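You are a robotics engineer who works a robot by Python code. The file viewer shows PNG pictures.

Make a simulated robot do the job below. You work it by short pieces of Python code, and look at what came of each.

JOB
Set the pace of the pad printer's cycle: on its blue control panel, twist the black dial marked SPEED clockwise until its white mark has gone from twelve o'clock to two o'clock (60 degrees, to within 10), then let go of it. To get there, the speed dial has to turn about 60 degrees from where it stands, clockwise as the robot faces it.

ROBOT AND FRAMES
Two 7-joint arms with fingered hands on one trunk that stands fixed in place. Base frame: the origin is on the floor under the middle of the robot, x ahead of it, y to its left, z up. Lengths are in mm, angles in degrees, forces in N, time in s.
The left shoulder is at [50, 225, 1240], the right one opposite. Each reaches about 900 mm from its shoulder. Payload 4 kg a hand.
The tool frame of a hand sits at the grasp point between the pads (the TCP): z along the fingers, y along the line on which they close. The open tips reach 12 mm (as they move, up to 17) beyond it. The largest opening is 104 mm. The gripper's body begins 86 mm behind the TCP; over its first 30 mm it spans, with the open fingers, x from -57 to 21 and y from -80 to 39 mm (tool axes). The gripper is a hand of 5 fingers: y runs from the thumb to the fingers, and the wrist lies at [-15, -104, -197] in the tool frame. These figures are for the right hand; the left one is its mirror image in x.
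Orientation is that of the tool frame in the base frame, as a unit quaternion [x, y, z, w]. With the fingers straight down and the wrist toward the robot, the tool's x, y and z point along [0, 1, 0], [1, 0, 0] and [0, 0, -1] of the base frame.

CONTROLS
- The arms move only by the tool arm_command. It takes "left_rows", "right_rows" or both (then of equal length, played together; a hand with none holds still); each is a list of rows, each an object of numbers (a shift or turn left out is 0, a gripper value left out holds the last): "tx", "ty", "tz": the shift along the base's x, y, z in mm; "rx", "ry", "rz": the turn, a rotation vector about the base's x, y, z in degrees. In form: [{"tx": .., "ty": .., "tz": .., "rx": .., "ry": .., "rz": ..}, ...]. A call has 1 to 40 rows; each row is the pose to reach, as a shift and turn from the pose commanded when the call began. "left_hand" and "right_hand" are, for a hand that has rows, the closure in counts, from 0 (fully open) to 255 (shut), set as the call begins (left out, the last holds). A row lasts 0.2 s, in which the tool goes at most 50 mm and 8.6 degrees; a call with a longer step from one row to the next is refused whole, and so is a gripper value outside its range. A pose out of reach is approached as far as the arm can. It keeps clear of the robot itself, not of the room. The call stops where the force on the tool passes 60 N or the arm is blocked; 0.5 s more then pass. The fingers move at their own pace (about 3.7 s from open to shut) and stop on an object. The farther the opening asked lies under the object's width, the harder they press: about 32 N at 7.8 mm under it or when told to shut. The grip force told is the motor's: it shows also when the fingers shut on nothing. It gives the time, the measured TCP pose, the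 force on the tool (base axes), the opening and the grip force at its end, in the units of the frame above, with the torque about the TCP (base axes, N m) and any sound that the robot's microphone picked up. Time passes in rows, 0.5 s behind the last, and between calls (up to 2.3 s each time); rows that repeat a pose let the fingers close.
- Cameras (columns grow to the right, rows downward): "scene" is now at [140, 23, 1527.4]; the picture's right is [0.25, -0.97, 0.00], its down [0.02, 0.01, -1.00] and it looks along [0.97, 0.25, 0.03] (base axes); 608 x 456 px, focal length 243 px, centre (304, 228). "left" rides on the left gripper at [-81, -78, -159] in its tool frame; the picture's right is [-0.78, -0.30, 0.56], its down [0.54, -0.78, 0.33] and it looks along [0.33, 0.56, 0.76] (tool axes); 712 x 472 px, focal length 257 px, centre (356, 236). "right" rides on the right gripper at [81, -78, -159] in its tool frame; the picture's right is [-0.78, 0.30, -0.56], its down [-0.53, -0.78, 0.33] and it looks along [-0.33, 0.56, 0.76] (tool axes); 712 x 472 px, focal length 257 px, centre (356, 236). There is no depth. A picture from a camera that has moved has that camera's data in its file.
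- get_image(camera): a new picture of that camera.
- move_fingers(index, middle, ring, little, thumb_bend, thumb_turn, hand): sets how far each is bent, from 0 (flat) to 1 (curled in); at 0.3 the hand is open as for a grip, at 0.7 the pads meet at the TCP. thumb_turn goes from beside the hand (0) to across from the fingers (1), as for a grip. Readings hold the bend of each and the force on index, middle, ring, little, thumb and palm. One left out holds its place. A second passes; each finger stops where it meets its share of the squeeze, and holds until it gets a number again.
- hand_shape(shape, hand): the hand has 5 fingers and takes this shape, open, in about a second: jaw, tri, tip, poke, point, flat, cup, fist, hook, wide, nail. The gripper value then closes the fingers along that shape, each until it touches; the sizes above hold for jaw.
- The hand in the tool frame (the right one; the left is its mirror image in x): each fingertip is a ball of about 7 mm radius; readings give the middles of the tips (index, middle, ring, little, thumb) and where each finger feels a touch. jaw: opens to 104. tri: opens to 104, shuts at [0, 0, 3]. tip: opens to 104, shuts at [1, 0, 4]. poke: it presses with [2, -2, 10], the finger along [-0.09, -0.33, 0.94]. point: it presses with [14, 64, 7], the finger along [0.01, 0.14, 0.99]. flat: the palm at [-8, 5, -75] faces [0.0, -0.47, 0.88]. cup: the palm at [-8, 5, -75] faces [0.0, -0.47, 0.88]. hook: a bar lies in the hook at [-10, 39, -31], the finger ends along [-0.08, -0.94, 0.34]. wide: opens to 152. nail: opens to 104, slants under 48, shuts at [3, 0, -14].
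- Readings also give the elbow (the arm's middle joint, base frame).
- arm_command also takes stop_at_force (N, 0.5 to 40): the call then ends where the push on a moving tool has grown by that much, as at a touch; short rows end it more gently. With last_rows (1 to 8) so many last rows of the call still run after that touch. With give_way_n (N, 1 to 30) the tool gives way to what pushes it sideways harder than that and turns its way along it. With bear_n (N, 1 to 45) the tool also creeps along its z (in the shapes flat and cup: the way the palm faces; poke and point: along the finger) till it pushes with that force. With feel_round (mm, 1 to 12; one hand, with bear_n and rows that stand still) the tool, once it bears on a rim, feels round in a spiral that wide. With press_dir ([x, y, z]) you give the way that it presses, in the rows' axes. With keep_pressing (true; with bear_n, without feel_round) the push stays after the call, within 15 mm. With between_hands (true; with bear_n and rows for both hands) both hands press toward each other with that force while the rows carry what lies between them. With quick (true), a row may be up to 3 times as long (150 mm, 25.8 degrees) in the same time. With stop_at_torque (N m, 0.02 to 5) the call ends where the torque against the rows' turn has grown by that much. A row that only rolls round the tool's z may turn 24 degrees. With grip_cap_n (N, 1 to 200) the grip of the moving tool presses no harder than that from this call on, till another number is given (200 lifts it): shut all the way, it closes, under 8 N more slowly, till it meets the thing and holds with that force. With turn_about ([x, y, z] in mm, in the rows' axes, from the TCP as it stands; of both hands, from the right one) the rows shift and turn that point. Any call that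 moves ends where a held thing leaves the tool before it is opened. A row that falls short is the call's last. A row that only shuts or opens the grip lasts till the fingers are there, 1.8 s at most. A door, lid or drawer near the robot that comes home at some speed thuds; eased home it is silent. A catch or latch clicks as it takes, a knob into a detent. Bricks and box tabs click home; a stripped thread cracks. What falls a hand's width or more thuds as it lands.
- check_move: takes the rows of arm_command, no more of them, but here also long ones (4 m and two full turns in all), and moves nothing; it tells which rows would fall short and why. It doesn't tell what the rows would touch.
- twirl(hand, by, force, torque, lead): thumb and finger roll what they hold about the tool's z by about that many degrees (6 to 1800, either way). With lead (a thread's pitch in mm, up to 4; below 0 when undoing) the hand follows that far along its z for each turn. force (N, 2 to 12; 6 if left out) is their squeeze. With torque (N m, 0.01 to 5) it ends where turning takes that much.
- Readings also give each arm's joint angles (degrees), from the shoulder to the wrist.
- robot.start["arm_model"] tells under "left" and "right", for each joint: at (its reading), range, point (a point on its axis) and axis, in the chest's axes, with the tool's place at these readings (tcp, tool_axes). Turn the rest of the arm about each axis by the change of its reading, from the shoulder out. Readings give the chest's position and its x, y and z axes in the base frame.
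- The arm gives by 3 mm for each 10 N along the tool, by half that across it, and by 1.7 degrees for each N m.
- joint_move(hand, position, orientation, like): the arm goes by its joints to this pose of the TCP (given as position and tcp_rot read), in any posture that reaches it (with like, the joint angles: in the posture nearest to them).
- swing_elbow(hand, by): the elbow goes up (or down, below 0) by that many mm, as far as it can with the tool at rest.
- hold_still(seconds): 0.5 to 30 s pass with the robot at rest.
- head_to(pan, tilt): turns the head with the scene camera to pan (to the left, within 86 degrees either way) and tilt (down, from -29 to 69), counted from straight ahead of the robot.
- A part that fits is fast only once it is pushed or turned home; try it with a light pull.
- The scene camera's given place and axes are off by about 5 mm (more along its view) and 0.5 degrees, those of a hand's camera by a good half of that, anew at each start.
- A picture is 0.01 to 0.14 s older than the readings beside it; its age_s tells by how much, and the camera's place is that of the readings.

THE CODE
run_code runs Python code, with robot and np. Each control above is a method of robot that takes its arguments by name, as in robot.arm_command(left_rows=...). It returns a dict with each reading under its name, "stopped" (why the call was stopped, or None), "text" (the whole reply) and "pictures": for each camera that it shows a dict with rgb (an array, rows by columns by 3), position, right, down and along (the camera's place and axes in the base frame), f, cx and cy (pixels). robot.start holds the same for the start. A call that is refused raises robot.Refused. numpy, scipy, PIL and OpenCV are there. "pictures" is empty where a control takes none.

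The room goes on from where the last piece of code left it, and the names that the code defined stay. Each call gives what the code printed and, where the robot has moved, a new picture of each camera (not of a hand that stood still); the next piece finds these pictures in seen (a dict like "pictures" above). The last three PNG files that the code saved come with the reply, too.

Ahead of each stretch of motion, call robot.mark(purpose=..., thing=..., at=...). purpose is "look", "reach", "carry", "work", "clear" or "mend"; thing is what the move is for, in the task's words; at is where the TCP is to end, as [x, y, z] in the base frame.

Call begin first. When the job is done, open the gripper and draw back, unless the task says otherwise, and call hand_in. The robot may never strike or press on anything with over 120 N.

Request:
begin()

```text
The code runs in /workdir/runs/start0.
t: 0.0
left_position: [341.3, 354.3, 1486.8]
left_tcp_rot: [0.53, 0.848, 0.0, 0.0]
left_force: [0.3, -0.4, -0.5]
left_moment: [-0.02, 0.0, 0.0]
left_finger_gap: 103.7
left_grip_force: 0.0
left_shape: jaw
left_bend: [0.3, 0.3, 0.3, 0.3, 0.3, 0.97]
left_finger forces: [0.0, 0.1, 0.0, 0.0, 0.0, 0.0]
left_fingertips: [[-6.7, 58.1, 3.0], [11.3, 58.9, 4.4], [28.7, 59.9, -0.2], [43.7, 56.6, -18.1], [0.8, -59.0, 1.2]]
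left_joint angles: [14.2, 137.0, 33.0, 93.9, -60.1, 97.6, -133.4]
left_elbow: [0.5, 455.0, 1501.8]
right_position: [462.0, -0.5, 1437.6]
right_tcp_rot: [0.529, 0.848, 0.0, 0.0]
right_force: [0.7, -0.7, 0.1]
right_moment: [0.0, -0.03, -0.02]
right_finger_gap: 103.6
right_grip_force: 0.1
right_shape: jaw
right_bend: [0.3, 0.3, 0.3, 0.3, 0.3, 0.97]
right_finger forces: [0.0, 0.0, 0.0, 0.1, 0.0, 0.0]
right_fingertips: [[6.1, 57.9, 3.3], [-10.9, 59.2, 4.2], [-27.7, 59.0, 0.4], [-42.7, 57.0, -19.6], [0.6, -59.2, 1.6]]
right_joint angles: [125.3, 19.0, -67.0, 82.6, 94.9, -99.5, 44.1]
right_elbow: [319.8, -324.6, 1445.1]
chest position: [0.1, -0.5, 1239.7]
chest axes: [[1.0, 0.0, 0.0], [0.0, 1.0, 0.0], [0.0, 0.0, 1.0]]
head pan, tilt: [14.3, -1.5]
at 0 s; pictures: scene, right, left
```

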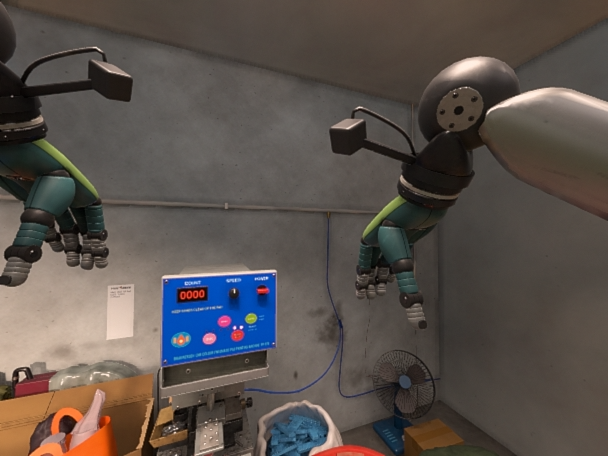

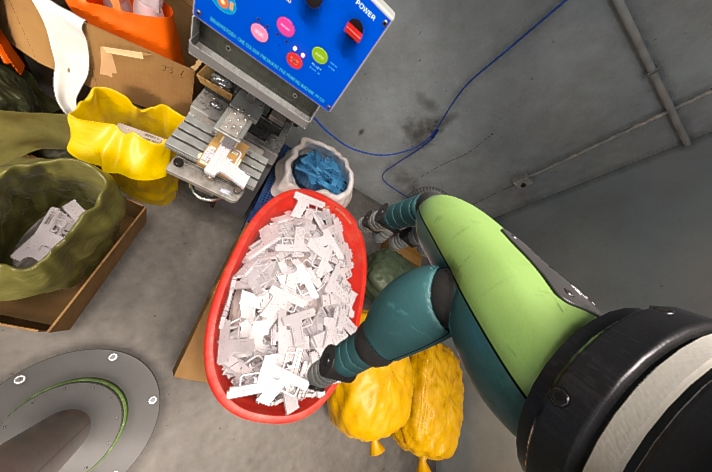

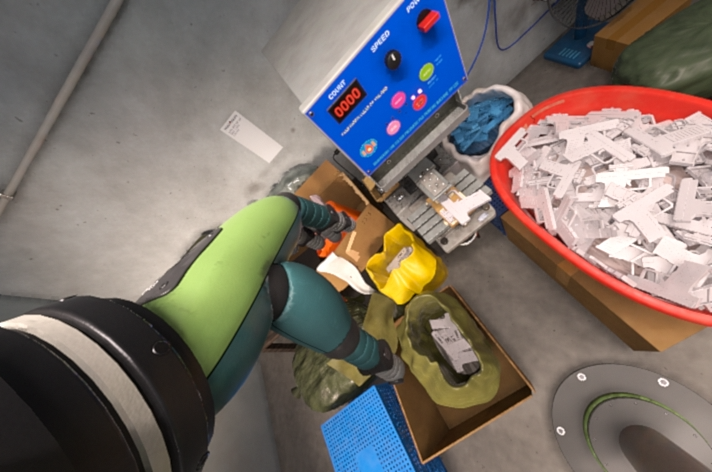

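```python
from PIL import Image
import cv2, json
P=robot.start['pictures']
for k,v in P.items():
    print(k,{a:(b if a!='rgb' else b.shape) for a,b in v.items()})
print(robot.start['arm_model'])
def crop(p,x0,y0,x1,y1,s,name):
    im=Image.fromarray(p['rgb']).crop((x0,y0,x1,y1)).resize(((x1-x0)*s,(y1-y0)*s),Image.BICUBIC); im.save(name)
crop(P['scene'],150,260,290,380,7,'a.png')
crop(P['left'],290,0,480,190,5,'b.png')
crop(P['right'],180,0,410,130,5,'c.png')
```

```text
scene {'position': array([ 140. ,   23. , 1527.4]), 'right': array([ 0.2472, -0.969 ,  0.    ]), 'down': array([ 0.0249,  0.0063, -0.9997]), 'along': array([0.9687, 0.2471, 0.0257]), 'f': 242.8, 'cx': 304.0, 'cy': 228.0, 'age_s': 0.038, 'rgb': (456, 608, 3)}
right {'position': array([ 356.5,   38.5, 1597.2]), 'right': array([ 0.6061, -0.5689,  0.556 ]), 'down': array([-0.4647, -0.8205, -0.333 ]), 'along': array([ 0.6456, -0.0566, -0.7616]), 'f': 256.8, 'cx': 356.0, 'cy': 236.0, 'age_s': 0.035, 'rgb': (472, 712, 3)}
left {'position': array([ 307. ,  246.1, 1646.6]), 'right': array([ 0.0732, -0.8286, -0.5549]), 'down': array([-0.9329,  0.1398, -0.332 ]), 'along': array([ 0.3527,  0.542 , -0.7628]), 'f': 256.8, 'cx': 356.0, 'cy': 236.0, 'age_s': 0.043, 'rgb': (472, 712, 3)}
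{'left': {'at': [14.24, 137.04, 32.98, 93.88, -60.07, 97.65, -133.44], 'range': [[-66.0, 170.0], [-23.0, 147.0], [-147.0, 147.0], [2.0, 144.0], [-164.0, 164.0], [-115.0, 115.0], [-172.0, 172.0]], 'point': [[50.0, 155.0, 0.0], [50.0, 225.0, 0.0], [31.1, 296.5, 74.5], [1.5, 455.5, 259.6], [76.2, 421.8, 329.1], [240.5, 322.2, 445.0], [270.3, 336.7, 401.1]], 'axis': [[0.0, -1.0, 0.0], [0.9693, 0.0, 0.2459], [0.18, -0.6814, -0.7094], [0.6682, 0.614, -0.4203], [-0.7324, 0.4435, -0.5165], [0.22, 0.8722, 0.4369], [-0.5411, -0.2635, 0.7986]], 'slides': [False, False, False, False, False, False, False], 'tcp': [341.0, 354.5, 247.7], 'tool_axes': [[-0.438, 0.899, -0.0001], [0.899, 0.438, 0.0001], [0.0001, -0.0001, -1.0]]}, 'right': {'at': [125.35, 19.02, -67.0, 82.57, 94.94, -99.54, 44.11], 'range': [[-66.0, 170.0], [-23.0, 147.0], [-147.0, 147.0], [2.0, 144.0], [-164.0, 164.0], [-115.0, 115.0], [-172.0, 172.0]], 'point': [[50.0, -155.0, 0.0], [50.0, -225.0, 0.0], [131.0, -259.2, 57.4], [320.3, -321.6, 201.3], [348.0, -243.7, 269.9], [374.5, -59.5, 395.2], [404.3, -45.0, 351.3]], 'axis': [[0.0, -1.0, 0.0], [0.5785, 0.0, -0.8157], [0.7712, -0.3258, 0.5469], [-0.6364, -0.3694, 0.6772], [0.1181, 0.8209, 0.5588], [0.8143, -0.4022, 0.4186], [0.5409, 0.2638, -0.7986]], 'slides': [False, False, False, False, False, False, False], 'tcp': [461.8, -0.2, 198.0], 'tool_axes': [[-0.438, 0.899, 0.0003], [0.899, 0.438, 0.0], [-0.0001, 0.0002, -1.0]]}}
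at 0 s; pictures: a.png, b.png, c.png
```

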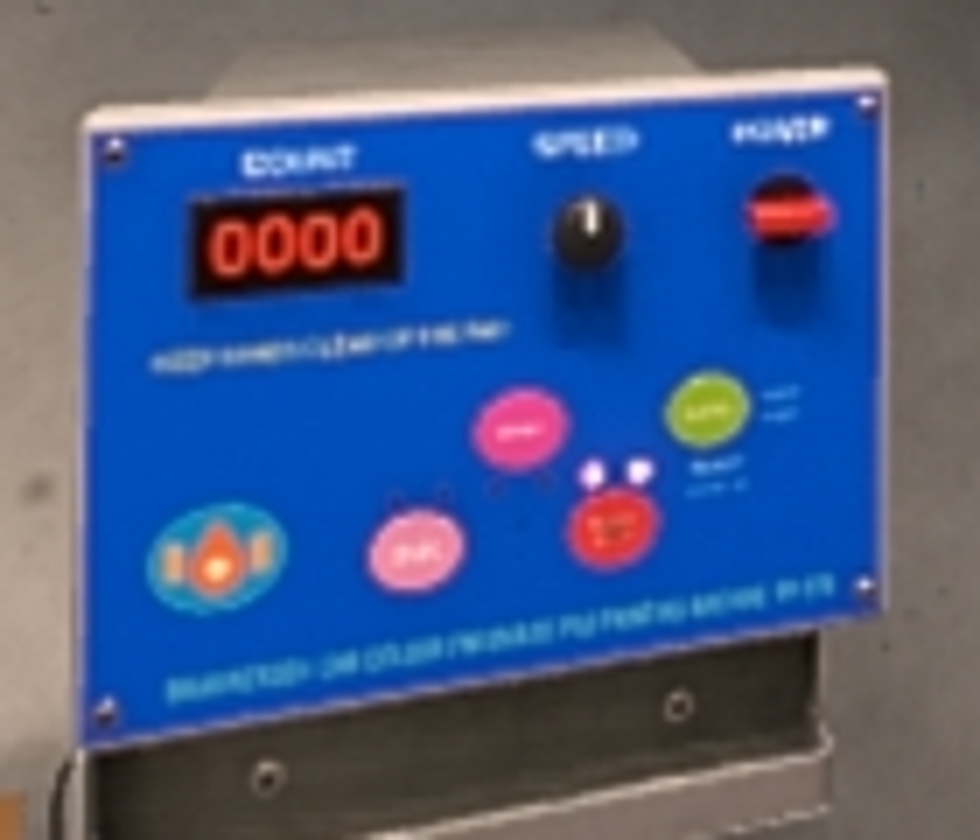

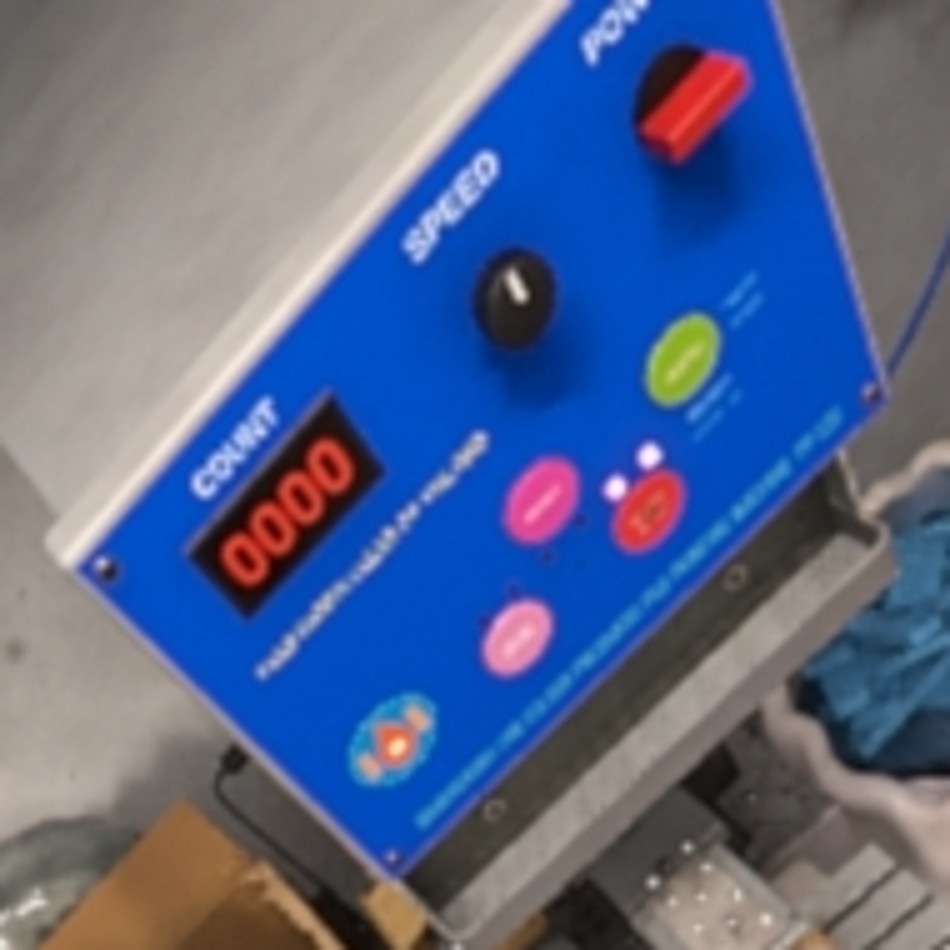

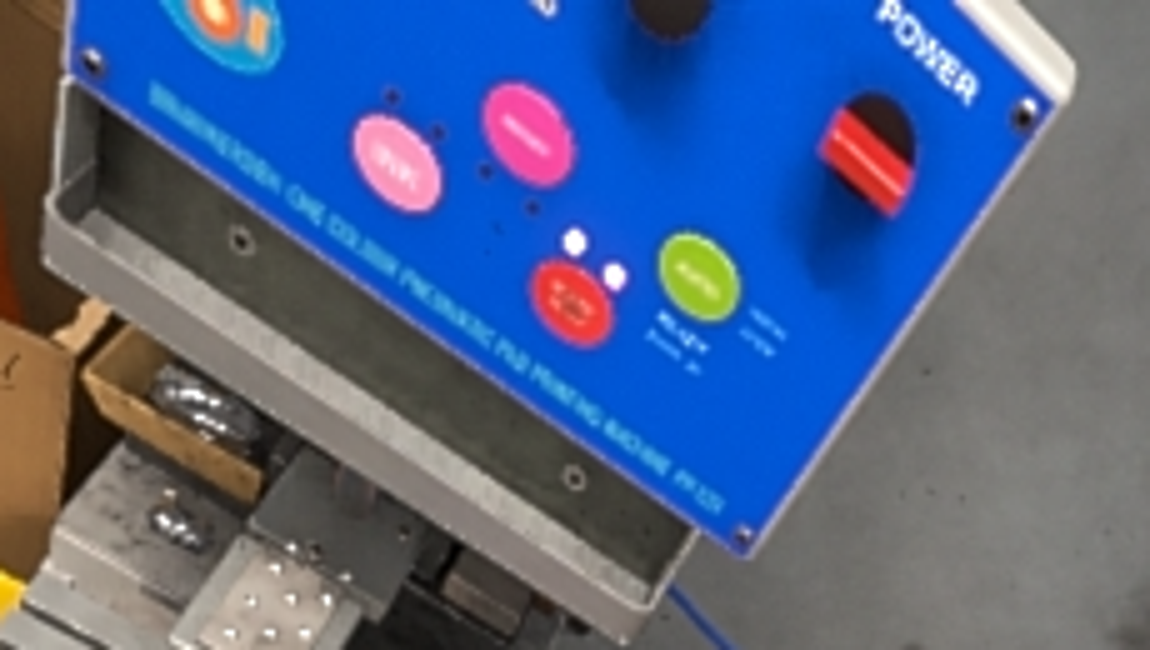

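```python
np.set_printoptions(precision=2,suppress=True)
def ray(p,u,v):
    d=p['along']+p['right']*(u-p['cx'])/p['f']+p['down']*(v-p['cy'])/p['f']
    return np.array(p['position']),d/np.linalg.norm(d)
def proj(p,X):
    d=np.array(X)-p['position']; z=d@p['along']
    return np.stack([p['cx']+p['f']*(d@p['right'])/z,p['cy']+p['f']*(d@p['down'])/z],-1)
def tri(obs):
    A=np.zeros((3,3));b=np.zeros(3)
    for p,uv in obs:
        o,d=ray(p,*uv);M=np.eye(3)-np.outer(d,d);A+=M;b+=M@o
    X=np.linalg.solve(A,b)
    return X,[proj(p,X)-uv for p,uv in obs]
S=lambda x,y:(P['scene'],np.array([150+x/7,260+y/7]))
L=lambda x,y:(P['left'],np.array([290+x/5,y/5]))
R=lambda x,y:(P['right'],np.array([180+x/5,y/5]))
F={'sTL':[S(113,152),L(105,569)],
'sTR':[S(866,106),R(1024,114)],
'sBL':[S(105,714),L(394,858),R(91,62)],
'sBR':[S(863,589),L(871,394),R(743,536)],
'pink':[S(416,550),L(517,637),R(397,163)],
'mag':[S(521,428),L(542,500),R(528,135)],
'red':[S(613,529),L(648,511),R(572,302)],
'green':[S(707,409),L(683,360),R(699,277)],
'led1':[S(593,474),L(616,489),R(574,241)],
'led2':[S(640,470),L(650,455),R(615,275)],
'logo':[S(217,558),L(393,740)],
'markin':[S(592,233),L(522,302)],
'markout':[S(591,200),L(508,270)],
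'power':[S(792,214),L(710,112),R(858,172)],
}
X={}
for k,o in F.items():
    X[k],e=tri(o);print(k,X[k],np.array(e).ravel())
pts=np.array([X[k] for k in ['sTL','sTR','sBL','sBR','pink','mag','red','green','led1','led2','logo']])
c=pts.mean(0);u,s,vt=np.linalg.svd(pts-c);print(c,vt,s,(pts-c)@vt[2])
```

```text
sTL [ 689.83  549.43 1398.58] [ 0.07 -0.03 -0.04  0.06]
sTR [ 894.95  315.95 1391.26] [ 0.78  0.42 -0.42 -1.84]
sBL [ 702.76  558.42 1176.19] [ 1.07 -0.15 -0.8  -0.74 -1.84  0.45]
sBR [ 879.88  310.15 1173.94] [ 0.98  0.36 -0.23 -1.25 -1.53 -0.68]
pink [ 769.07  466.75 1221.67] [ 0.86  0.08 -0.67 -1.09 -1.8   0.12]
mag [ 792.8   432.97 1266.56] [ 0.79  0.24 -0.58 -1.37 -1.85 -0.14]
red [ 817.01  402.95 1217.6 ] [ 0.69  0.11 -0.53 -1.26 -1.62  0.12]
green [ 838.63  369.01 1264.55] [ 0.75  0.31 -0.43 -1.66 -1.79 -0.26]
led1 [ 808.72  407.95 1243.41] [ 0.73  0.29 -0.5  -1.62 -1.9  -0.1 ]
led2 [ 820.91  392.37 1242.18] [ 0.66  0.26 -0.44 -1.54 -1.72 -0.08]
logo [ 718.39  523.08 1234.16] [ 0.36 -0.17 -0.19  0.35]
markin [ 783.04  398.18 1353.69] [-0.42  0.28  0.29 -0.89]
markout [ 780.02  396.69 1368.32] [-0.33  0.22  0.22 -0.73]
power [ 833.14  327.13 1352.81] [ 0.5   0.81  0.09 -2.65 -1.62 -1.11]
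[ 793.9   429.91 1257.28] [[-0.62  0.78 -0.01]
 [-0.01  0.01  1.  ]
 [ 0.78  0.62  0.  ]] [347.54 235.29  16.61] [-7.37  8.93  7.95 -6.89  3.27  1.04  1.35 -2.62 -2.   -2.09 -1.58]
at 0 s; pictures: none, as the robot has not moved
```

```python
from scipy.optimize import least_squares
from scipy.spatial.transform import Rotation as Rot
for k in P: P[k]['name']=k
def camadj(p,d):
    M=np.array([p['right'],p['down'],p['along']]).T
    M2=M@Rot.from_rotvec(np.radians(d[3:])).as_matrix()
    q=dict(p);q['position']=p['position']+M@d[:3];q['right'],q['down'],q['along']=M2.T
    return q
def frame(yaw,tilt,roll=0):
    # columns: u (right on the panel), v (up), n (out of panel)
    inn=np.array([np.cos(np.radians(yaw)),np.sin(np.radians(yaw)),0]);u=np.cross(inn,[0,0,1.])
    M=np.array([u,[0,0,1.],-inn]).T
    return M@Rot.from_euler('xz',[tilt,roll],degrees=True).as_matrix()
flat=['pink','mag','red','green','led1','led2','logo']
free=['markin','markout','power']
def unpack(x):
    cams={'scene':x[0:6],'left':x[6:12],'right':x[12:18]}
    o=x[18:21];M=frame(x[21],x[22],x[23]);w,h=x[24:26]
    loc={'sTL':[-w,h,1.5],'sTR':[w,h,1.5],'sBL':[-w,-h,1.5],'sBR':[w,-h,1.5]}
    i=26
    for k in flat: loc[k]=[x[i],x[i+1],0 if k=='logo' else 1];i+=2
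    for k in free: loc[k]=x[i:i+3];i+=3
    return cams,o,M,loc
def res(x):
    cams,o,M,loc=unpack(x);r=[]
    for k,ob in F.items():
        for p,uv in ob: r+=list((proj(camadj(p,cams[p['name']]),o+M@loc[k])-uv)/0.3)
    r+=list(cams['scene']/[4,4,6,.4,.4,.4])+list(cams['left']/[2.2,2.2,3,.22,.22,.22])+list(cams['right']/[2.2,2.2,3,.22,.22,.22])
    r+=[x[23]/0.2]
    return np.array(r)
M0=frame(38,0);x0=np.r_[np.zeros(18),792,433,1285,38,0,0,150,110]
for k in flat:x0=np.r_[x0,(M0.T@(X[k]-x0[18:21]))[:2]]
for k in free:x0=np.r_[x0,(M0.T@(X[k]-x0[18:21]))]
sol=least_squares(res,x0);cams,o,M,loc=unpack(sol.x)
print(sol.cost,cams,sol.x[18:26]);print(M)
sd=np.sqrt(np.diag(np.linalg.inv(sol.jac.T@sol.jac)));print(sd[18:])
for k in loc:print(k,np.array(loc[k]),o+M@loc[k])
def rect(p,u0,u1,v0,v1,n,s):
    uu,vv=np.meshgrid(np.arange(u0,u1,1/s),np.arange(v1,v0,-1/s))
    W=o+np.stack([uu,vv,0*uu+n],-1)@M.T
    q=(proj(camadj(p,cams[p['name']]),W)-0.5).astype(np.float32)
    return cv2.remap(p['rgb'],q[...,0],q[...,1],cv2.INTER_CUBIC)
Image.fromarray(np.vstack([rect(P[k],-20,170,20,120,0,4) for k in P])).save('a.png')
crop(P['left'],378,44,408,74,24,'b.png');crop(P['scene'],222,281,246,305,30,'c.png')
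```

```text
12.480850333938248 {'scene': array([-0.49,  3.23, -0.7 , -0.06,  0.33, -0.04]), 'left': array([-0.23, -0.44, -4.05,  0.08, -0.19,  0.11]), 'right': array([-0.77, -0.66,  1.83, -0.12,  0.07, -0.31])} [ 799.59  437.95 1278.99   34.85   -0.01   -0.01  154.59  111.06]
[[ 0.57  0.   -0.82]
 [-0.82 -0.   -0.57]
 [-0.    1.    0.  ]]
[8.77 5.8  6.42 0.27 0.57 0.13 2.61 1.99 0.8  1.22 0.44 0.58 0.83 1.27
 1.47 0.62 0.71 0.89 1.   0.91 2.04 1.2  1.   2.   3.13 1.02 2.17 3.21
 1.93 1.72 2.57]
sTL [-154.59  111.06    1.5 ] [ 710.05  563.95 1390.08]
sTR [154.59 111.06   1.5 ] [ 886.74  310.22 1390.02]
sBL [-154.59 -111.06    1.5 ] [ 709.98  563.95 1167.96]
sBR [ 154.59 -111.06    1.5 ] [ 886.68  310.23 1167.9 ]
pink [-39.58 -63.86   1.  ] [ 776.14  469.85 1215.14]
mag [  2.28 -18.28   1.  ] [ 800.07  435.5  1260.71]
red [ 40.94 -66.14   1.  ] [ 822.15  403.78 1212.84]
green [ 81.87 -19.7    1.  ] [ 845.55  370.2  1259.27]
led1 [ 32.38 -42.47   1.  ] [ 817.26  410.8  1236.51]
led2 [ 52.28 -43.02   1.  ] [ 828.64  394.47 1235.96]
logo [-114.88  -55.99    0.  ] [ 733.92  532.22 1223.02]
markin [28.9  66.52 18.62] [ 800.84  403.59 1345.51]
markout [28.61 81.6  21.79] [ 798.09  402.01 1360.59]
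power [113.4   69.12  29.51] [ 840.2   328.03 1348.09]
at 0 s; pictures: a.png, b.png, c.png
```

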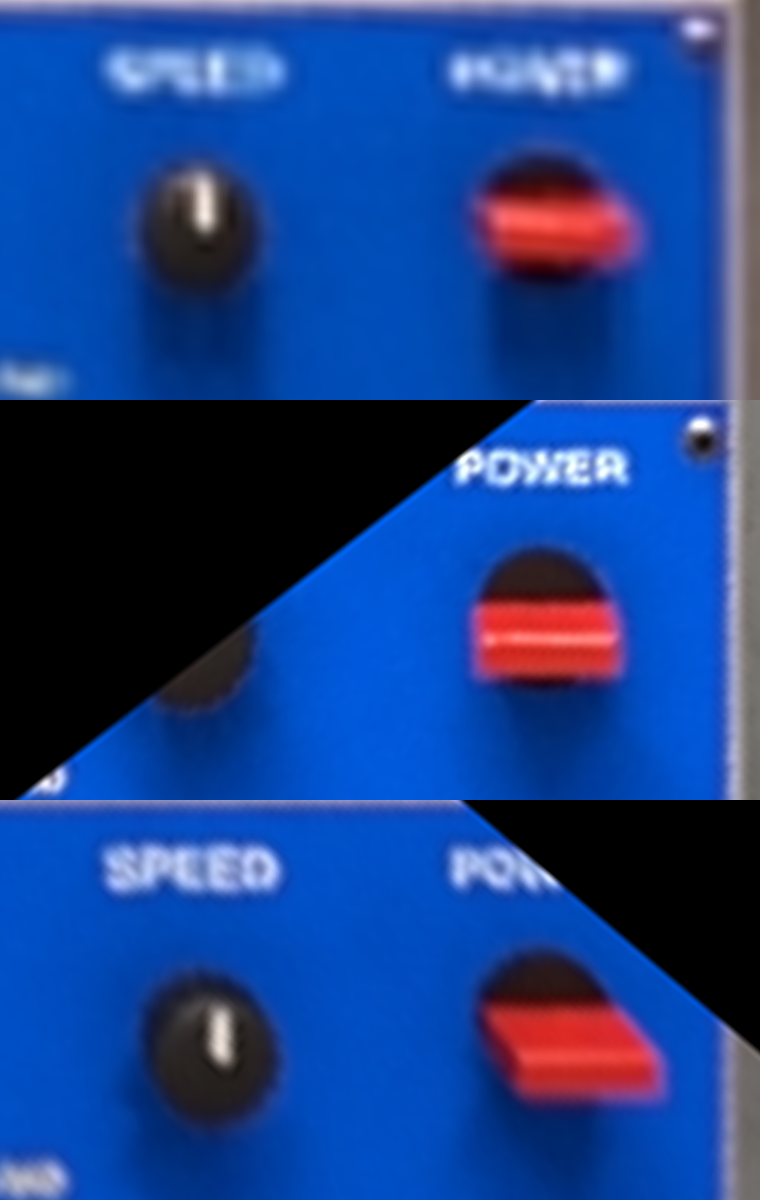

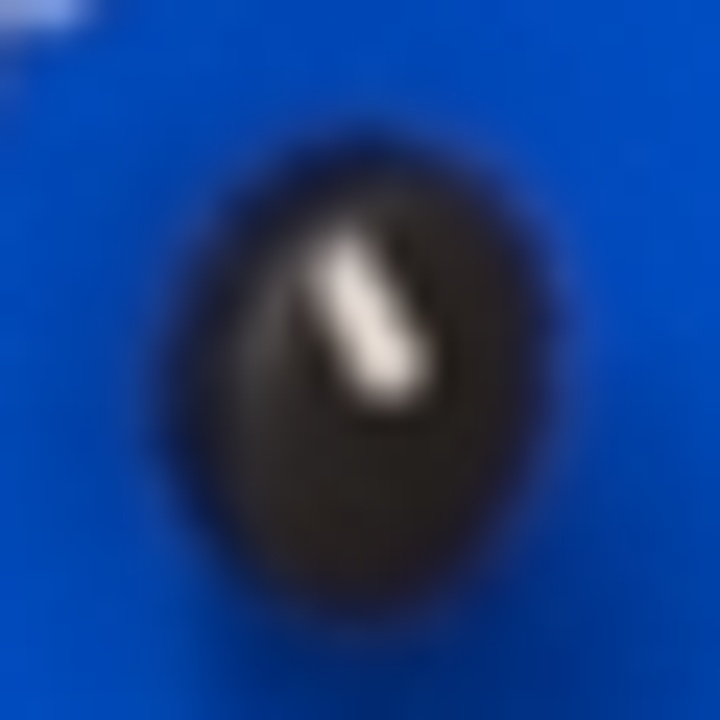

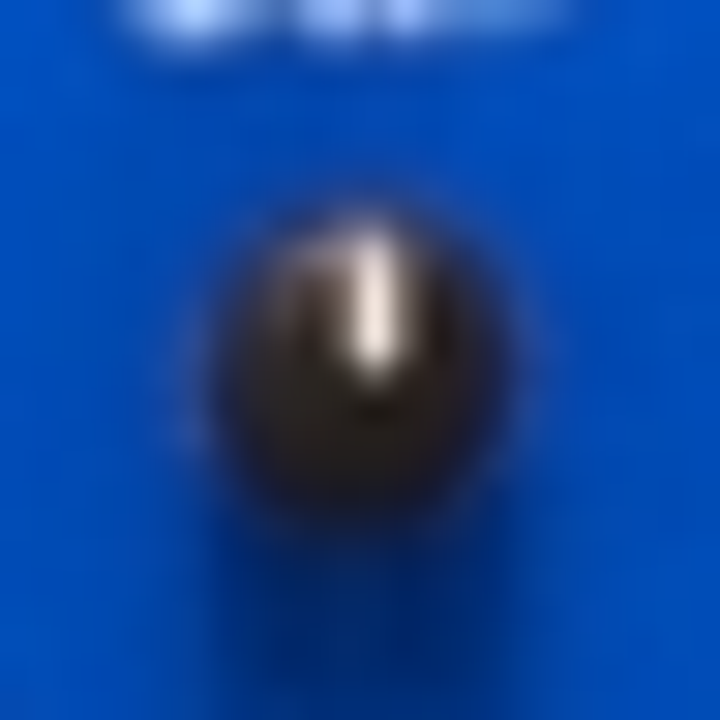

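```python
from scipy.spatial.transform import Slerp
U,V,N=M.T
dial=o+M@[28.5,66,20]
def Rtool(clock):  # clock: degrees clockwise from up of the tool's y
    z=-N;y=V*np.cos(np.radians(clock))+U*np.sin(np.radians(clock));return Rot.from_matrix(np.array([np.cross(y,z),y,z]).T)
p0=np.array(robot.start['left_position']);R0=Rot.from_quat(robot.start['left_tcp_rot'])
def row(p,Rr,p0,R0):
    d=p-p0;rv=(Rr*R0.inv()).as_rotvec(degrees=True)
    return dict(zip(['tx','ty','tz','rx','ry','rz'],map(float,np.r_[d,rv])))
for c0 in [-120,-90,-60,-30,0]:
    rows=[row(dial+N*70,Rtool(c0),p0,R0),row(dial-N*6,Rtool(c0),p0,R0)]+[row(dial-N*6,Rtool(c0+a),p0,R0) for a in (20,40,60,72)]+[row(dial+N*100,Rtool(c0+60),p0,R0)]
    r=robot.check_move(left_rows=rows);print(c0,r['text'])
print(r.keys())
```

```text
-120 left hand would fall short: row 1, 2, 3, 4, 5, 6, 7 (row 1: joint 1, 2 at its end (1 is at the shoulder); short by 40.0 mm and 13.0 degrees; another posture of the arm reaches the last pose)
left fingertips at the last pose, as now bent (base frame): [[693.0, 387.0, 1380.0], [688.0, 395.0, 1366.0], [679.0, 400.0, 1352.0], [661.0, 393.0, 1337.0], [748.0, 305.0, 1316.0]]
-90 left hand would fall short: row 1, 2, 3, 4, 5, 6, 7 (row 1: joint 1, 2 at its end (1 is at the shoulder); short by 41.0 mm and 12.0 degrees; another posture of the arm reaches the last pose)
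left fingertips at the last pose, as now bent (base frame): [[706.0, 367.0, 1399.0], [698.0, 380.0, 1392.0], [686.0, 391.0, 1384.0], [664.0, 389.0, 1374.0], [736.0, 323.0, 1295.0]]
-60 left hand would fall short: row 1, 2, 3, 4, 5, 6, 7 (row 1: joint 2, 5 at its end (1 is at the shoulder); short by 42.0 mm and 10.0 degrees; another posture of the arm reaches the last pose)
left fingertips at the last pose, as now bent (base frame): [[723.0, 343.0, 1404.0], [714.0, 357.0, 1405.0], [701.0, 369.0, 1406.0], [677.0, 371.0, 1403.0], [719.0, 347.0, 1287.0]]
-30 left hand would fall short: row 1, 2, 3, 4, 5, 6, 7 (row 1: joint 2, 5 at its end (1 is at the shoulder); short by 60.0 mm and 14.0 degrees; another posture of the arm reaches the last pose)
left fingertips at the last pose, as now bent (base frame): [[739.0, 320.0, 1393.0], [732.0, 332.0, 1403.0], [720.0, 341.0, 1412.0], [697.0, 342.0, 1417.0], [702.0, 372.0, 1295.0]]
0 left hand would fall short: row 1, 2, 3, 4, 5, 6, 7 (row 1: joint 2, 5 at its end (1 is at the shoulder); short by 88.0 mm and 18.0 degrees; another posture of the arm reaches the last pose)
left fingertips at the last pose, as now bent (base frame): [[750.0, 304.0, 1370.0], [746.0, 311.0, 1385.0], [739.0, 315.0, 1400.0], [717.0, 312.0, 1412.0], [690.0, 389.0, 1316.0]]
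dict_keys(['stopped', 'text', 'left hand would fall short', 'left fingertips at the last pose, as now bent (base frame)', 'pictures'])
at 0 s; pictures: scene
```

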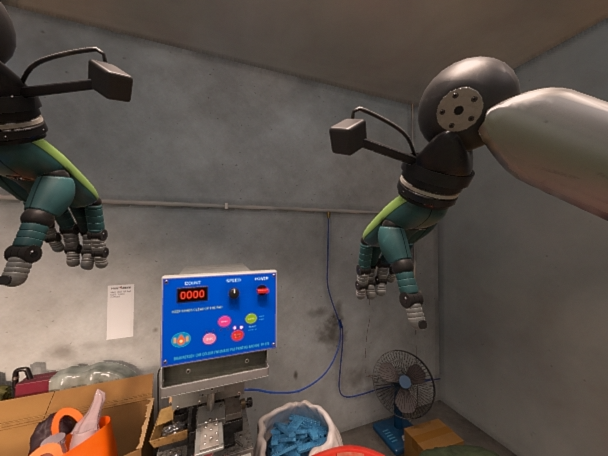

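```python
am=robot.start['arm_model']['left'];chest=np.array(robot.start['chest position'])
at=np.array(am['at']);rng=np.array(am['range']);ptsJ=np.array(am['point']);ax=np.array(am['axis']);ax/=np.linalg.norm(ax,axis=1)[:,None]
TA=Rot.from_matrix(np.array(am['tool_axes']).T).as_matrix()
def fk(q,full=False):
    Rm=np.eye(3);t=np.zeros(3);js=[]
    Rs=Rot.from_rotvec(ax*np.radians(q-at)[:,None]).as_matrix()
    for i in range(7):
        js.append(Rm@ptsJ[i]+t+chest)
        t=t+Rm@(ptsJ[i]-Rs[i]@ptsJ[i]);Rm=Rm@Rs[i]
    p=Rm@am['tcp']+t+chest;Rr=Rot.from_matrix(Rm@TA)
    return (p,Rr,np.array(js)) if full else (p,Rr)
def ik(p,Rr,q0,w=0.02,m=3):
    def f(q):
        a,b=fk(q);return np.r_[a-p,3*(b*Rr.inv()).as_rotvec(degrees=True),w*(q-q0)]
    s=least_squares(f,np.clip(q0,rng[:,0]+m+.1,rng[:,1]-m-.1),bounds=(rng[:,0]+m,rng[:,1]-m),max_nfev=60)
    return s.x,np.linalg.norm(s.fun[:6])
rs=np.random.RandomState(0)
for c0 in [-180,-150,-120,-90,-60,-30,0,30,60,90,120,150]:
    out=[]
    for k in range(14):
        q0=at if k==0 else rs.uniform(rng[:,0],rng[:,1])
        q,e=ik(dial+N*70,Rtool(c0),q0)
        if e<1:
            q,e=ik(dial+N*70,Rtool(c0),q*0.7+at*0.3,m=10)
            if e<1: out.append((np.abs(q-at).max(),q))
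    out.sort(key=lambda a:a[0]);print(c0)
    for d,q in out[:3]:print('   ',round(d),q.round(),fk(q,True)[2][3].round())
```

```text
-180
    184 [  91.   30.  -52.   71. -154.   99.   51.] [ 362.  383. 1257.]
    184 [  91.   30.  -52.   71. -154.   99.   51.] [ 362.  383. 1257.]
    196 [ 79. -10.  18.  71. 136.  92.   7.] [ 393.  169. 1192.]
-150
    176 [ 79. -13.  17.  64. 116.  88. -10.] [ 390.  152. 1193.]
    176 [ 79. -13.  17.  64. 116.  88. -10.] [ 390.  152. 1193.]
    176 [ 79. -13.  17.  64. 116.  88. -10.] [ 390.  152. 1193.]
-120
    157 [ 110.   24. -102.   61. -145.  105.   24.] [ 360.  348. 1348.]
    160 [ 75. -13.  13.  61. 100.  83. -25.] [ 385.  150. 1170.]
    160 [ 75. -13.  13.  61. 100.  83. -25.] [ 385.  150. 1170.]
-90
    150 [ 68. -13.  11.  63.  86.  73. -42.] [ 375.  149. 1132.]
    150 [ 68. -13.  11.  63.  86.  73. -42.] [ 375.  149. 1132.]
    152 [ 68.  -9.   5.  63.  92.  77. -42.] [ 378.  169. 1128.]
-60
    150 [ 61. -13.  12.  70.  73.  56. -59.] [ 358.  150. 1091.]
    153 [ 60.   0.  -8.  70.  93.  69. -61.] [ 364.  223. 1084.]
    252 [ 60.  -2.  -5.  70. -90. -67. 118.] [ 363.  211. 1083.]
-30
    150 [ 54. -13.  15.  78.  64.  33. -78.] [ 340.  154. 1056.]
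    150 [ 55. -13.  16.  78.  63.  33. -77.] [ 340.  151. 1057.]
    156 [ 54.   9. -13.  78.  96.  56. -83.] [ 342.  277. 1053.]
0
    169 [  50.   19.  -16.   87.  109.   41. -111.] [ 318.  333. 1041.]
    193 [ 49.  -3.  10.  87. -87. -17.  60.] [ 327.  207. 1025.]
    198 [ 49.  11.  -6.  87. -76. -33.  65.] [ 321.  289. 1027.]
30
    131 [ 48.   6.   7.  92. -11. -19. -29.] [ 321.  263. 1021.]
    132 [ 47.  16.  -3.  92. -28. -23.  -1.] [ 312.  318. 1026.]
    138 [ 49.  -1.  14.  92.   3. -19. -50.] [ 327.  226. 1024.]
60
    132 [ 60.  45. -33.  95.  -2. -35. -11.] [ 281.  463. 1126.]
    132 [ 56.  39. -24.  95.   2. -35. -22.] [ 289.  440. 1100.]
    132 [ 56.  39. -24.  95.   2. -35. -23.] [ 290.  439. 1099.]
90
    133 [-56. 125.  62.  93.  19. -31.  -0.] [ 234.  501. 1352.]
    145 [ 69.  46. -37.  93.  28. -48. -55.] [ 289.  470. 1165.]
    146 [ 68.  45. -34.  93.  28. -48. -57.] [ 293.  464. 1157.]
120
    128 [-40. 137.  42.  87.  60. -30. -44.] [ 232.  453. 1433.]
    179 [  67.   12.    2.   87.   10.  -82. -117.] [ 372.  297. 1122.]
    215 [  69.   30.  -19.   87. -154.   76.   81.] [ 345.  391. 1148.]
150
    159 [-56. 137.  70.  79.  67. -61. -87.] [ 277.  449. 1384.]
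    159 [-56. 137.  70.  79.  67. -61. -87.] [ 277.  449. 1384.]
    179 [  93.   40.  -58.   79.   42.  -81. -102.] [ 327.  438. 1264.]
at 0 s; pictures: none, as the robot has not moved
```

```python
for c0,like in [(-30,[54,12,-17,90,98,60,-85.]),(-45,[57,8,-15,90,96,65,-72.]),(0,[50,19,-16,95,-71,-41,69.])]:
    qg,e=ik(dial+N*90,Rtool(c0),np.array(like));print(c0,qg,e)
    for s in np.linspace(0,1,11):
        p,Rr,js=fk(at+(qg-at)*s,True);print('  ',p.round(),(M.T@(p-dial)).round(),'z',Rr.as_matrix()[:,2],'wrist',js[5].round(),'elb',js[3].round())
    q=qg
    for a in (0,20,40,60,70):
        q,e=ik(dial-N*6,Rtool(c0+a),q);print('  turn',a,q.round(),round(e,1),fk(q,True)[2][[3,5]].round().ravel())
# where is the printer's table
for nm,ob in {'tblFL':[(P['right'],np.array([167,170.])),(P['left'],np.array([447,253.]))],'tblFR':[(P['right'],np.array([235,203.])),(P['left'],np.array([496,212.]))]}.items(): print(nm,tri(ob))
```

```text
-30 [ 52.78  11.25 -16.81  82.91  99.64  59.78 -85.79] 0.000761417148503014
   [ 341.  354. 1487.] [-222.  142.  404.] z [ 0. -0. -1.] wrist [ 241.  322. 1685.] elb [   2.  455. 1499.]
   [ 332.  345. 1467.] [-220.  122.  416.] z [-0.05 -0.48 -0.87] wrist [ 240.  423. 1655.] elb [   3.  508. 1441.]
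   [ 319.  337. 1474.] [-221.  129.  432.] z [-0.18 -0.83 -0.53] wrist [ 252.  508. 1603.] elb [  16.  546. 1374.]
   [ 305.  349. 1501.] [-238.  156.  436.] z [-0.35 -0.93 -0.06] wrist [ 277.  569. 1534.] elb [  40.  569. 1304.]
   [ 298.  390. 1528.] [-276.  183.  419.] z [-0.53 -0.75  0.39] wrist [ 318.  601. 1458.] elb [  75.  574. 1236.]
   [ 309.  453. 1538.] [-321.  193.  374.] z [-0.63 -0.34  0.7 ] wrist [ 370.  603. 1384.] elb [ 118.  562. 1173.]
   [ 350.  519. 1521.] [-352.  176.  302.] z [-0.58  0.17  0.8 ] wrist [ 428.  573. 1318.] elb [ 167.  533. 1120.]
   [ 425.  562. 1478.] [-344.  133.  216.] z [-0.35  0.63  0.69] wrist [ 487.  513. 1269.] elb [ 217.  488. 1080.]
   [ 527.  556. 1422.] [-281.   77.  136.] z [0.03 0.89 0.45] wrist [ 538.  428. 1240.] elb [ 265.  430. 1054.]
   [ 636.  486. 1372.] [-161.   27.   86.] z [0.46 0.87 0.19] wrist [ 573.  323. 1233.] elb [ 306.  362. 1043.]
   [ 726.  352. 1345.] [-0. -0. 90.] z [ 0.82  0.57 -0.  ] wrist [ 586.  207. 1247.] elb [ 336.  287. 1047.]
  turn 0 [ 65.  14. -19.  57.  95.  55. -68.] 0.0 [ 367.  300. 1110.  665.  262. 1247.]
  turn 20 [ 61.  20. -22.  64.  99.  45. -84.] 0.0 [ 350.  336. 1096.  644.  291. 1240.]
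  turn 40 [  60.   27.  -25.   70.  108.   35. -102.] 0.0 [ 333.  375. 1097.  624.  321. 1245.]
  turn 60 [  64.   37.  -36.   73.  128.   29. -124.] 0.0 [ 314.  425. 1126.  605.  347. 1262.]
  turn 70 [  68.   42.  -44.   75.  139.   27. -135.] 0.0 [ 305.  449. 1151.  598.  358. 1275.]
-45 [ 55.5    6.3  -14.6   78.7   96.96  66.7  -74.57] 0.001676479597214836
   [ 341.  354. 1487.] [-222.  142.  404.] z [ 0. -0. -1.] wrist [ 241.  322. 1685.] elb [   2.  455. 1499.]
   [ 330.  349. 1469.] [-223.  124.  416.] z [-0.05 -0.5  -0.87] wrist [ 237.  427. 1657.] elb [   3.  509. 1438.]
   [ 316.  344. 1477.] [-228.  132.  430.] z [-0.17 -0.85 -0.51] wrist [ 247.  516. 1603.] elb [  17.  549. 1369.]
   [ 301.  360. 1502.] [-249.  157.  434.] z [-0.35 -0.94 -0.03] wrist [ 274.  580. 1533.] elb [  43.  570. 1296.]
   [ 292.  403. 1526.] [-290.  181.  417.] z [-0.54 -0.73  0.41] wrist [ 316.  613. 1455.] elb [  81.  573. 1226.]
   [ 303.  467. 1532.] [-336.  187.  371.] z [-0.64 -0.3   0.7 ] wrist [ 372.  614. 1378.] elb [ 127.  558. 1163.]
   [ 344.  532. 1511.] [-366.  166.  300.] z [-0.59  0.22  0.77] wrist [ 436.  580. 1313.] elb [ 180.  524. 1112.]
   [ 420.  572. 1467.] [-356.  122.  215.] z [-0.36  0.67  0.65] wrist [ 499.  515. 1266.] elb [ 232.  474. 1074.]
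   [ 523.  563. 1413.] [-289.   67.  135.] z [0.03 0.91 0.41] wrist [ 553.  423. 1241.] elb [ 281.  411. 1053.]
   [ 634.  489. 1367.] [-165.   21.   86.] z [0.46 0.87 0.16] wrist [ 589.  311. 1240.] elb [ 321.  337. 1048.]
   [ 726.  352. 1345.] [-0. -0. 90.] z [ 0.82  0.57 -0.  ] wrist [ 600.  187. 1261.] elb [ 348.  258. 1058.]
  turn 0 [ 68.   9. -16.  52.  95.  62. -58.] 0.0 [ 378.  274. 1126.  679.  242. 1261.]
  turn 20 [ 63.  15. -19.  59.  95.  53. -72.] 0.0 [ 363.  307. 1105.  660.  269. 1244.]
  turn 40 [ 61.  21. -22.  65. 100.  42. -88.] 0.0 [ 346.  343. 1094.  639.  299. 1240.]
  turn 60 [  60.   29.  -26.   71.  112.   32. -108.] 0.0 [ 329.  385. 1100.  619.  328. 1248.]
  turn 70 [  61.   33.  -31.   73.  122.   29. -120.] 0.0 [ 320.  409. 1112.  609.  341. 1257.]
0 [ 48.3   18.84 -15.97  90.9  -68.92 -42.56  65.36] 0.0014594658182622397
   [ 341.  354. 1487.] [-222.  142.  404.] z [ 0. -0. -1.] wrist [ 241.  322. 1685.] elb [   2.  455. 1499.]
   [ 394.  383. 1492.] [-215.  147.  344.] z [ 0.3  -0.43 -0.85] wrist [ 243.  415. 1654.] elb [   3.  505. 1445.]
   [ 441.  417. 1505.] [-216.  160.  286.] z [ 0.53 -0.72 -0.46] wrist [ 255.  492. 1604.] elb [  15.  543. 1383.]
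   [ 482.  457. 1516.] [-225.  171.  230.] z [ 0.63 -0.77  0.05] wrist [ 279.  548. 1540.] elb [  36.  566. 1317.]
   [ 518.  499. 1515.] [-239.  170.  176.] z [ 0.62 -0.59  0.52] wrist [ 314.  579. 1470.] elb [  66.  574. 1252.]
   [ 553.  534. 1498.] [-248.  153.  127.] z [ 0.55 -0.23  0.8 ] wrist [ 359.  584. 1399.] elb [ 103.  567. 1190.]
   [ 591.  552. 1465.] [-241.  120.   86.] z [0.49 0.18 0.86] wrist [ 409.  561. 1336.] elb [ 146.  545. 1136.]
   [ 632.  544. 1424.] [-211.   79.   57.] z [0.48 0.52 0.7 ] wrist [ 459.  512. 1286.] elb [ 192.  508. 1091.]
   [ 672.  505. 1385.] [-156.   40.   46.] z [0.56 0.71 0.44] wrist [ 504.  441. 1252.] elb [ 237.  459. 1058.]
   [ 706.  439. 1356.] [-83.  11.  56.] z [0.68 0.71 0.18] wrist [ 538.  352. 1237.] elb [ 278.  400. 1039.]
   [ 726.  352. 1345.] [ 0. -0. 90.] z [ 0.82  0.57 -0.  ] wrist [ 555.  251. 1241.] elb [ 311.  332. 1033.]
  turn 0 [ 60.  21. -20.  67. -80. -38.  87.] 0.0 [ 343.  346. 1089.  634.  306. 1241.]
  turn 20 [ 60.  30. -26.  72. -64. -29.  65.] 0.0 [ 325.  392. 1101.  614.  335. 1252.]
  turn 40 [ 67.  42. -43.  75. -40. -26.  44.] 0.0 [ 305.  447. 1148.  598.  358. 1275.]
  turn 60 [ 82.  50. -65.  76. -16. -24.  23.] 0.0 [ 287.  481. 1214.  586.  374. 1306.]
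  turn 70 [ 92.  52. -78.  76.  -2. -23.  11.] 0.0 [ 280.  489. 1250.  583.  378. 1323.]
tblFL (array([598.38, 480.06, 758.55]), [array([-1.42,  0.81]), array([-0.33, -1.23])])
tblFR (array([721.04, 312.75, 749.87]), [array([ 0.43, -0.32]), array([0.14, 0.51])])
at 0 s; pictures: none, as the robot has not moved
```

```python
c0=-40
pre=dial+N*80
qg,e=ik(pre,Rtool(c0),np.array([56,9,-16,80,97,63,-77.]))
robot.mark(purpose='reach',thing='black SPEED dial',at=[float(v) for v in dial])
r=robot.hand_shape(shape='tri',hand='left');print(r['left_fingertips'])
r=robot.joint_move(hand='left',position=pre.tolist(),orientation=Rtool(c0).as_quat().tolist(),like=qg.tolist());print(r['text'])
```

```text
[[-8.0, 58.2, 2.8], [9.0, 58.6, 4.6], [25.1, -8.3, -51.2], [36.0, -9.1, -55.8], [0.8, -59.0, 1.2]]
Traceback (most recent call last):
  File "code7", line 7, in <module>
    r=robot.joint_move(hand='left',position=pre.tolist(),orientation=Rtool(c0).as_quat().tolist(),like=qg.tolist());print(r['text'])
Refused: it found no way there; nothing moved
at 1 s; pictures: scene
```

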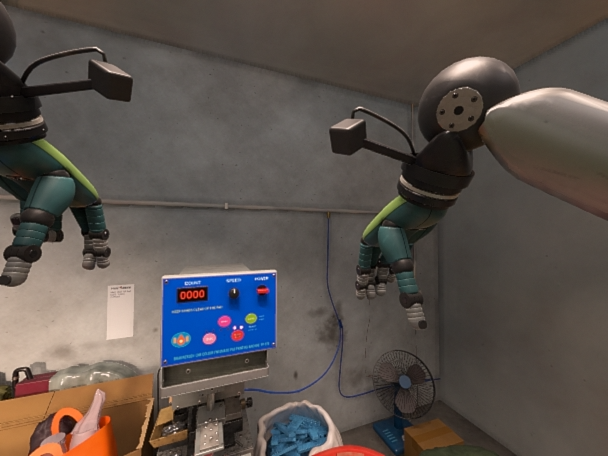

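```python
def pathinfo(qg):
    ps=[];Rs=[]
    for s in np.linspace(0,1,21):
        p,Rr=fk(at+(qg-at)*s);ps.append(p);Rs.append(Rr)
    ps=np.array(ps);d=ps[-1]-ps[0];t=np.clip((ps-ps[0])@d/(d@d),0,1)
    dev=np.linalg.norm(ps-ps[0]-t[:,None]*d,axis=1).max()
    rot=sum((Rs[i+1]*Rs[i].inv()).magnitude() for i in range(20))
    return np.array([dev,ps[-1,2]-ps[:,2].min(),((ps-dial)@N).min(),np.linalg.norm(np.diff(ps,axis=0),axis=1).sum(),np.degrees(rot)])
cand=[]
for c in [-60,-30,-15,0,30,60,75,90,105,120]:
    out=[]
    for k in range(25):
        q0=at if k==0 else rs.uniform(rng[:,0],rng[:,1])
        q,e=ik(pre,Rtool(c),q0,m=6)
        if e<1: out.append((pathinfo(q),q))
    out.sort(key=lambda a:a[0][3]+a[0][4]);print(c)
    for d,q in out[:3]:print('   ',d.round(),q.round(),fk(q,True)[2][3].round())
    cand+= [(c,)+a for a in out]
for c in [45,60,75,90,105,120]:
    rows=[row(pre,Rtool(c),p0,R0),row(dial-N*3,Rtool(c),p0,R0)]+[row(dial-N*3,Rtool(c+a),p0,R0) for a in (20,40,60,72)]+[row(dial+N*100,Rtool(c+60),p0,R0)]
    r=robot.check_move(left_rows=rows);print(c,r['text'].split('\n')[0])
```

```text
-60
    [233.   0.  71. 845. 308.] [ 66.  17. -35.  72. 118.  88. -58.] [ 366.  314. 1117.]
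    [240.   0.  67. 890. 303.] [ 91.  30. -84.  72. 158. 107. -37.] [ 363.  382. 1245.]
    [271.   5.  65. 879. 328.] [ 61. -17.  17.  72.  68.  52. -59.] [ 352.  128. 1091.]
-30
    [210.   0.  73. 804. 302.] [ 61.  25. -37.  81. 115.  74. -79.] [ 340.  359. 1096.]
    [207.   0.  74. 815. 298.] [ 71.  33. -57.  81. 128.  85. -72.] [ 340.  401. 1151.]
    [226.   0.  69. 806. 311.] [ 52.   6.  -9.  81.  93.  53. -85.] [ 338.  256. 1043.]
-15
    [246.   2.  21. 717. 347.] [ 50.  12. -13.  85. -80. -47.  82.] [ 327.  293. 1035.]
    [247.   0.  20. 719. 348.] [ 52.  19. -21.  85. -74. -54.  84.] [ 326.  330. 1051.]
    [248.   3.  22. 721. 347.] [ 49.   5.  -4.  85. -87. -39.  81.] [ 327.  253. 1027.]
0
    [216.   0.  40. 654. 331.] [ 47.   5.  -0.  89. -78. -28.  60.] [ 319.  257. 1018.]
    [218.   0.  35. 659. 332.] [ 50.  22. -20.  89. -68. -45.  69.] [ 313.  350. 1045.]
    [222.   0.  42. 664. 330.] [ 48.  -6.  12.  89. -86. -16.  55.] [ 323.  191. 1023.]
30
    [174.   0.  61. 582. 302.] [ 50.  31. -21.  95. -39. -34.  28.] [ 294.  401. 1060.]
    [174.   0.  61. 582. 302.] [ 50.  32. -22.  95. -39. -34.  29.] [ 293.  405. 1063.]
    [176.   0.  59. 585. 303.] [ 53.  37. -28.  95. -40. -38.  36.] [ 289.  426. 1081.]
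60
    [162.   0.  80. 559. 275.] [-39. 141.  23.  97. -18. -52.  84.] [ 238.  439. 1444.]
    [162.   0.  80. 559. 275.] [-39. 141.  23.  97. -18. -52.  84.] [ 238.  439. 1444.]
    [175.   0.  64. 572. 279.] [ 93.  59. -83.  97. -14. -40.  31.] [ 249.  513. 1252.]
75
    [159.   0.  75. 551. 268.] [ 119.   57. -115.   96.   -1.  -36.   27.] [ 233.  508. 1333.]
    [172.   0.  67. 571. 269.] [ 97.  59. -84.  96.   5. -36.   5.] [ 245.  514. 1266.]
    [180.   0.  80. 583. 261.] [-42. 133.  36.  96.  -9. -38.  53.] [ 225.  474. 1412.]
90
    [147.   0.  80. 542. 262.] [ 128.   54. -122.   95.   18.  -32.    4.] [ 228.  499. 1364.]
    [166.   0.  80. 564. 250.] [-33. 141.  24.  95.  -1. -29.  46.] [ 217.  439. 1462.]
    [166.   0.  80. 564. 250.] [-33. 141.  24.  95.  -1. -29.  46.] [ 217.  439. 1462.]
105
    [178.   0.  67. 592. 261.] [ 122.   55. -111.   93.   41.  -37.  -33.] [ 238.  499. 1350.]
    [203.   0.  80. 626. 241.] [-33. 141.  27.  93.  27. -23.   8.] [ 216.  438. 1463.]
    [203.   0.  80. 626. 241.] [-33. 141.  27.  93.  27. -23.   8.] [ 216.  438. 1463.]
120
    [106.   0.  80. 483. 241.] [ -39.  136.   42.   89. -122.   32.  138.] [ 227.  456. 1434.]
    [164.   0.  75. 602. 262.] [ 135.   47. -129.   89.   57.  -36.  -47.] [ 234.  470. 1409.]
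    [194.   0.  59. 628. 261.] [ 127.   51. -115.   89.   55.  -42.  -53.] [ 244.  483. 1375.]
45 left hand would fall short: row 1, 2, 3, 4, 5, 6, 7 (row 1: joint 2, 5 at its end (1 is at the shoulder); short by 93.0 mm and 22.0 degrees; another posture of the arm reaches the last pose)
60 left hand would fall short: row 1, 2, 3, 5, 6, 7 (row 1: joint 5 at its end (1 is at the shoulder); short by 81.0 mm and 20.0 degrees; another posture of the arm reaches the last pose)
75 left hand would fall short: row 1, 2, 3, 4, 5, 6, 7 (row 1: joint 1, 5 at its end (1 is at the shoulder); short by 42.0 mm and 11.0 degrees; another posture of the arm reaches the last pose)
90 left hand would fall short: row 3, 4, 5, 6, 7 (row 3: joint 2, 7 at its end (1 is at the shoulder); short by 1.0 mm and 4.0 degrees; another posture of the arm reaches the last pose)
105 left hand would fall short: row 3, 4, 5, 6, 7 (row 3: joint 2, 7 at its end (1 is at the shoulder); short by 1.0 mm and 21.0 degrees; another posture of the arm reaches the last pose)
120 left hand would fall short: row 1, 2, 3, 4, 5, 6, 7 (row 1: joint 2, 7 at its end (1 is at the shoulder); short by 191.0 mm and 61.0 degrees; another posture of the arm reaches the last pose)
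at 1 s; pictures: scene
```

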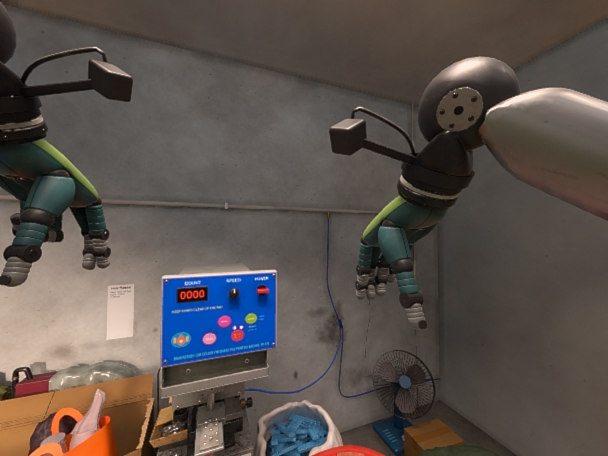

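```python
c0=30
qg,e=ik(pre,Rtool(c0),np.array([50,31,-21,95,-39,-34,28.]));print(qg,pathinfo(qg))
q=qg
for a in (0,20,40,60,75):
    q,e=ik(dial-N*3,Rtool(c0+a),q);print('  turn',a,q.round(),round(e,1))
box=np.array([[x,y,z] for x in(-24,58) for y in(-68,74) for z in(-129,12)]+[[-100,-95,-140]])
mn=min((((fk(at+(qg-at)*s)[0]+fk(at+(qg-at)*s)[1].apply(box))-dial)@N).min() for s in np.linspace(0,1,41));print('min clearance to the dial face plane',mn)
assert mn>15
robot.mark(purpose='reach',thing='black SPEED dial',at=[float(v) for v in pre])
r=robot.joint_move(hand='left',position=pre.tolist(),orientation=Rtool(c0).as_quat().tolist(),like=qg.tolist());print(r['text'])
```

```text
[ 50.12  31.46 -20.69  94.64 -38.76 -33.87  28.03] [174.08   0.    61.21 581.8  301.91]
  turn 0 [ 57.  26. -16.  74. -49. -19.  35.] 0.0
  turn 20 [ 67.  42. -40.  76. -22. -23.  19.] 0.0
  turn 40 [ 84.  51. -65.  77.   4. -23.  -3.] 0.0
  turn 60 [100.  52. -86.  75.  34. -25. -33.] 0.0
  turn 75 [107.  50. -93.  72.  52. -31. -57.] 0.0
min clearance to the dial face plane 35.112656301143026
Traceback (most recent call last):
  File "code9", line 11, in <module>
    r=robot.joint_move(hand='left',position=pre.tolist(),orientation=Rtool(c0).as_quat().tolist(),like=qg.tolist());print(r['text'])
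Refused: it found no way there; nothing moved
at 1 s; pictures: scene
```

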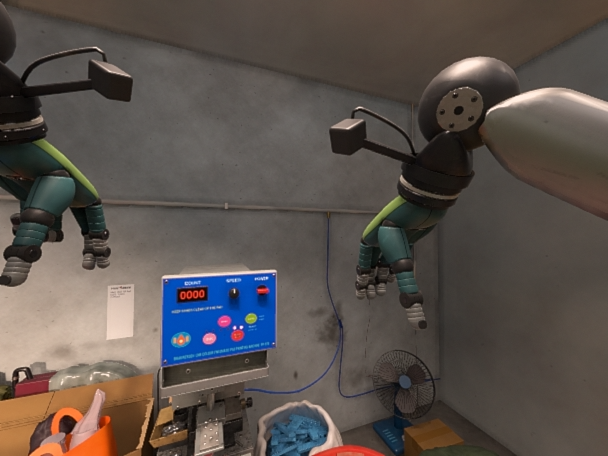

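```python
for c,like in [(30,[50,31,-21,95,-39,-34,28.]),(0,[50,19,-16,87,109,41,-111.]),(-15,[55,22,-25,85,110,58,-95.]),(-30,[61,25,-37,81,115,74,-79.]),(-45,[57,8,-15,90,96,65,-72.]),(60,[93,59,-83,97,-14,-40,31.]),(90,[128,54,-122,95,18,-32,4.])]:
    qg,e=ik(pre,Rtool(c),np.array(like))
    rows=[row(*fk(at+(qg-at)*s),p0,R0) for s in np.linspace(0,1,21)[1:]]
    rows+=[row(dial-N*3,Rtool(c+a),p0,R0) for a in (0,20,40,60,72)]+[row(dial+N*100,Rtool(c+60),p0,R0)]
    try:
        r=robot.check_move(left_rows=rows);print(c,r['text'].split('\n')[0])
    except robot.Refused as ex: print(c,ex)
```

```text
30 left hand would fall short: row 13, 14, 15, 16, 17, 18, 19, 20, 21, 22, 23, 24, 25 (row 13: the arm is stretched; short by 20.0 mm and 252.0 degrees; another posture of the arm reaches the last pose)
0 left hand would fall short: row 13 (row 13: joint 6 at its end (1 is at the shoulder); short by 43.0 mm and 292.0 degrees; another posture of the arm reaches the last pose)
-15 left hand would fall short: row 13, 20, 21, 22 (row 13: joint 1, 6 at its end (1 is at the shoulder); short by 42.0 mm and 302.0 degrees; another posture of the arm reaches the last pose)
-30 left hand would fall short: row 13, 16, 17, 18, 19, 20, 21, 22, 23 (row 13: joint 1, 6 at its end (1 is at the shoulder); short by 44.0 mm and 318.0 degrees; another posture of the arm reaches the last pose)
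-45 left hand would fall short: row 13 (row 13: joint 6 at its end (1 is at the shoulder); short by 42.0 mm and 311.0 degrees; another posture of the arm reaches the last pose)
60 left hand would fall short: row 13, 14, 15, 16, 17, 18, 19, 20, 21, 22, 23, 24, 25, 26 (row 13: the arm is stretched; short by 23.0 mm and 239.0 degrees; another posture of the arm reaches the last pose)
90 left hand would fall short: row 13, 14, 15, 16, 17, 18, 19, 22, 23, 24, 25, 26 (row 13: joint 3, 5, 7 at its end (1 is at the shoulder); short by 7.0 mm and 65.0 degrees; another posture of the arm reaches the last pose)
at 1 s; pictures: scene
```

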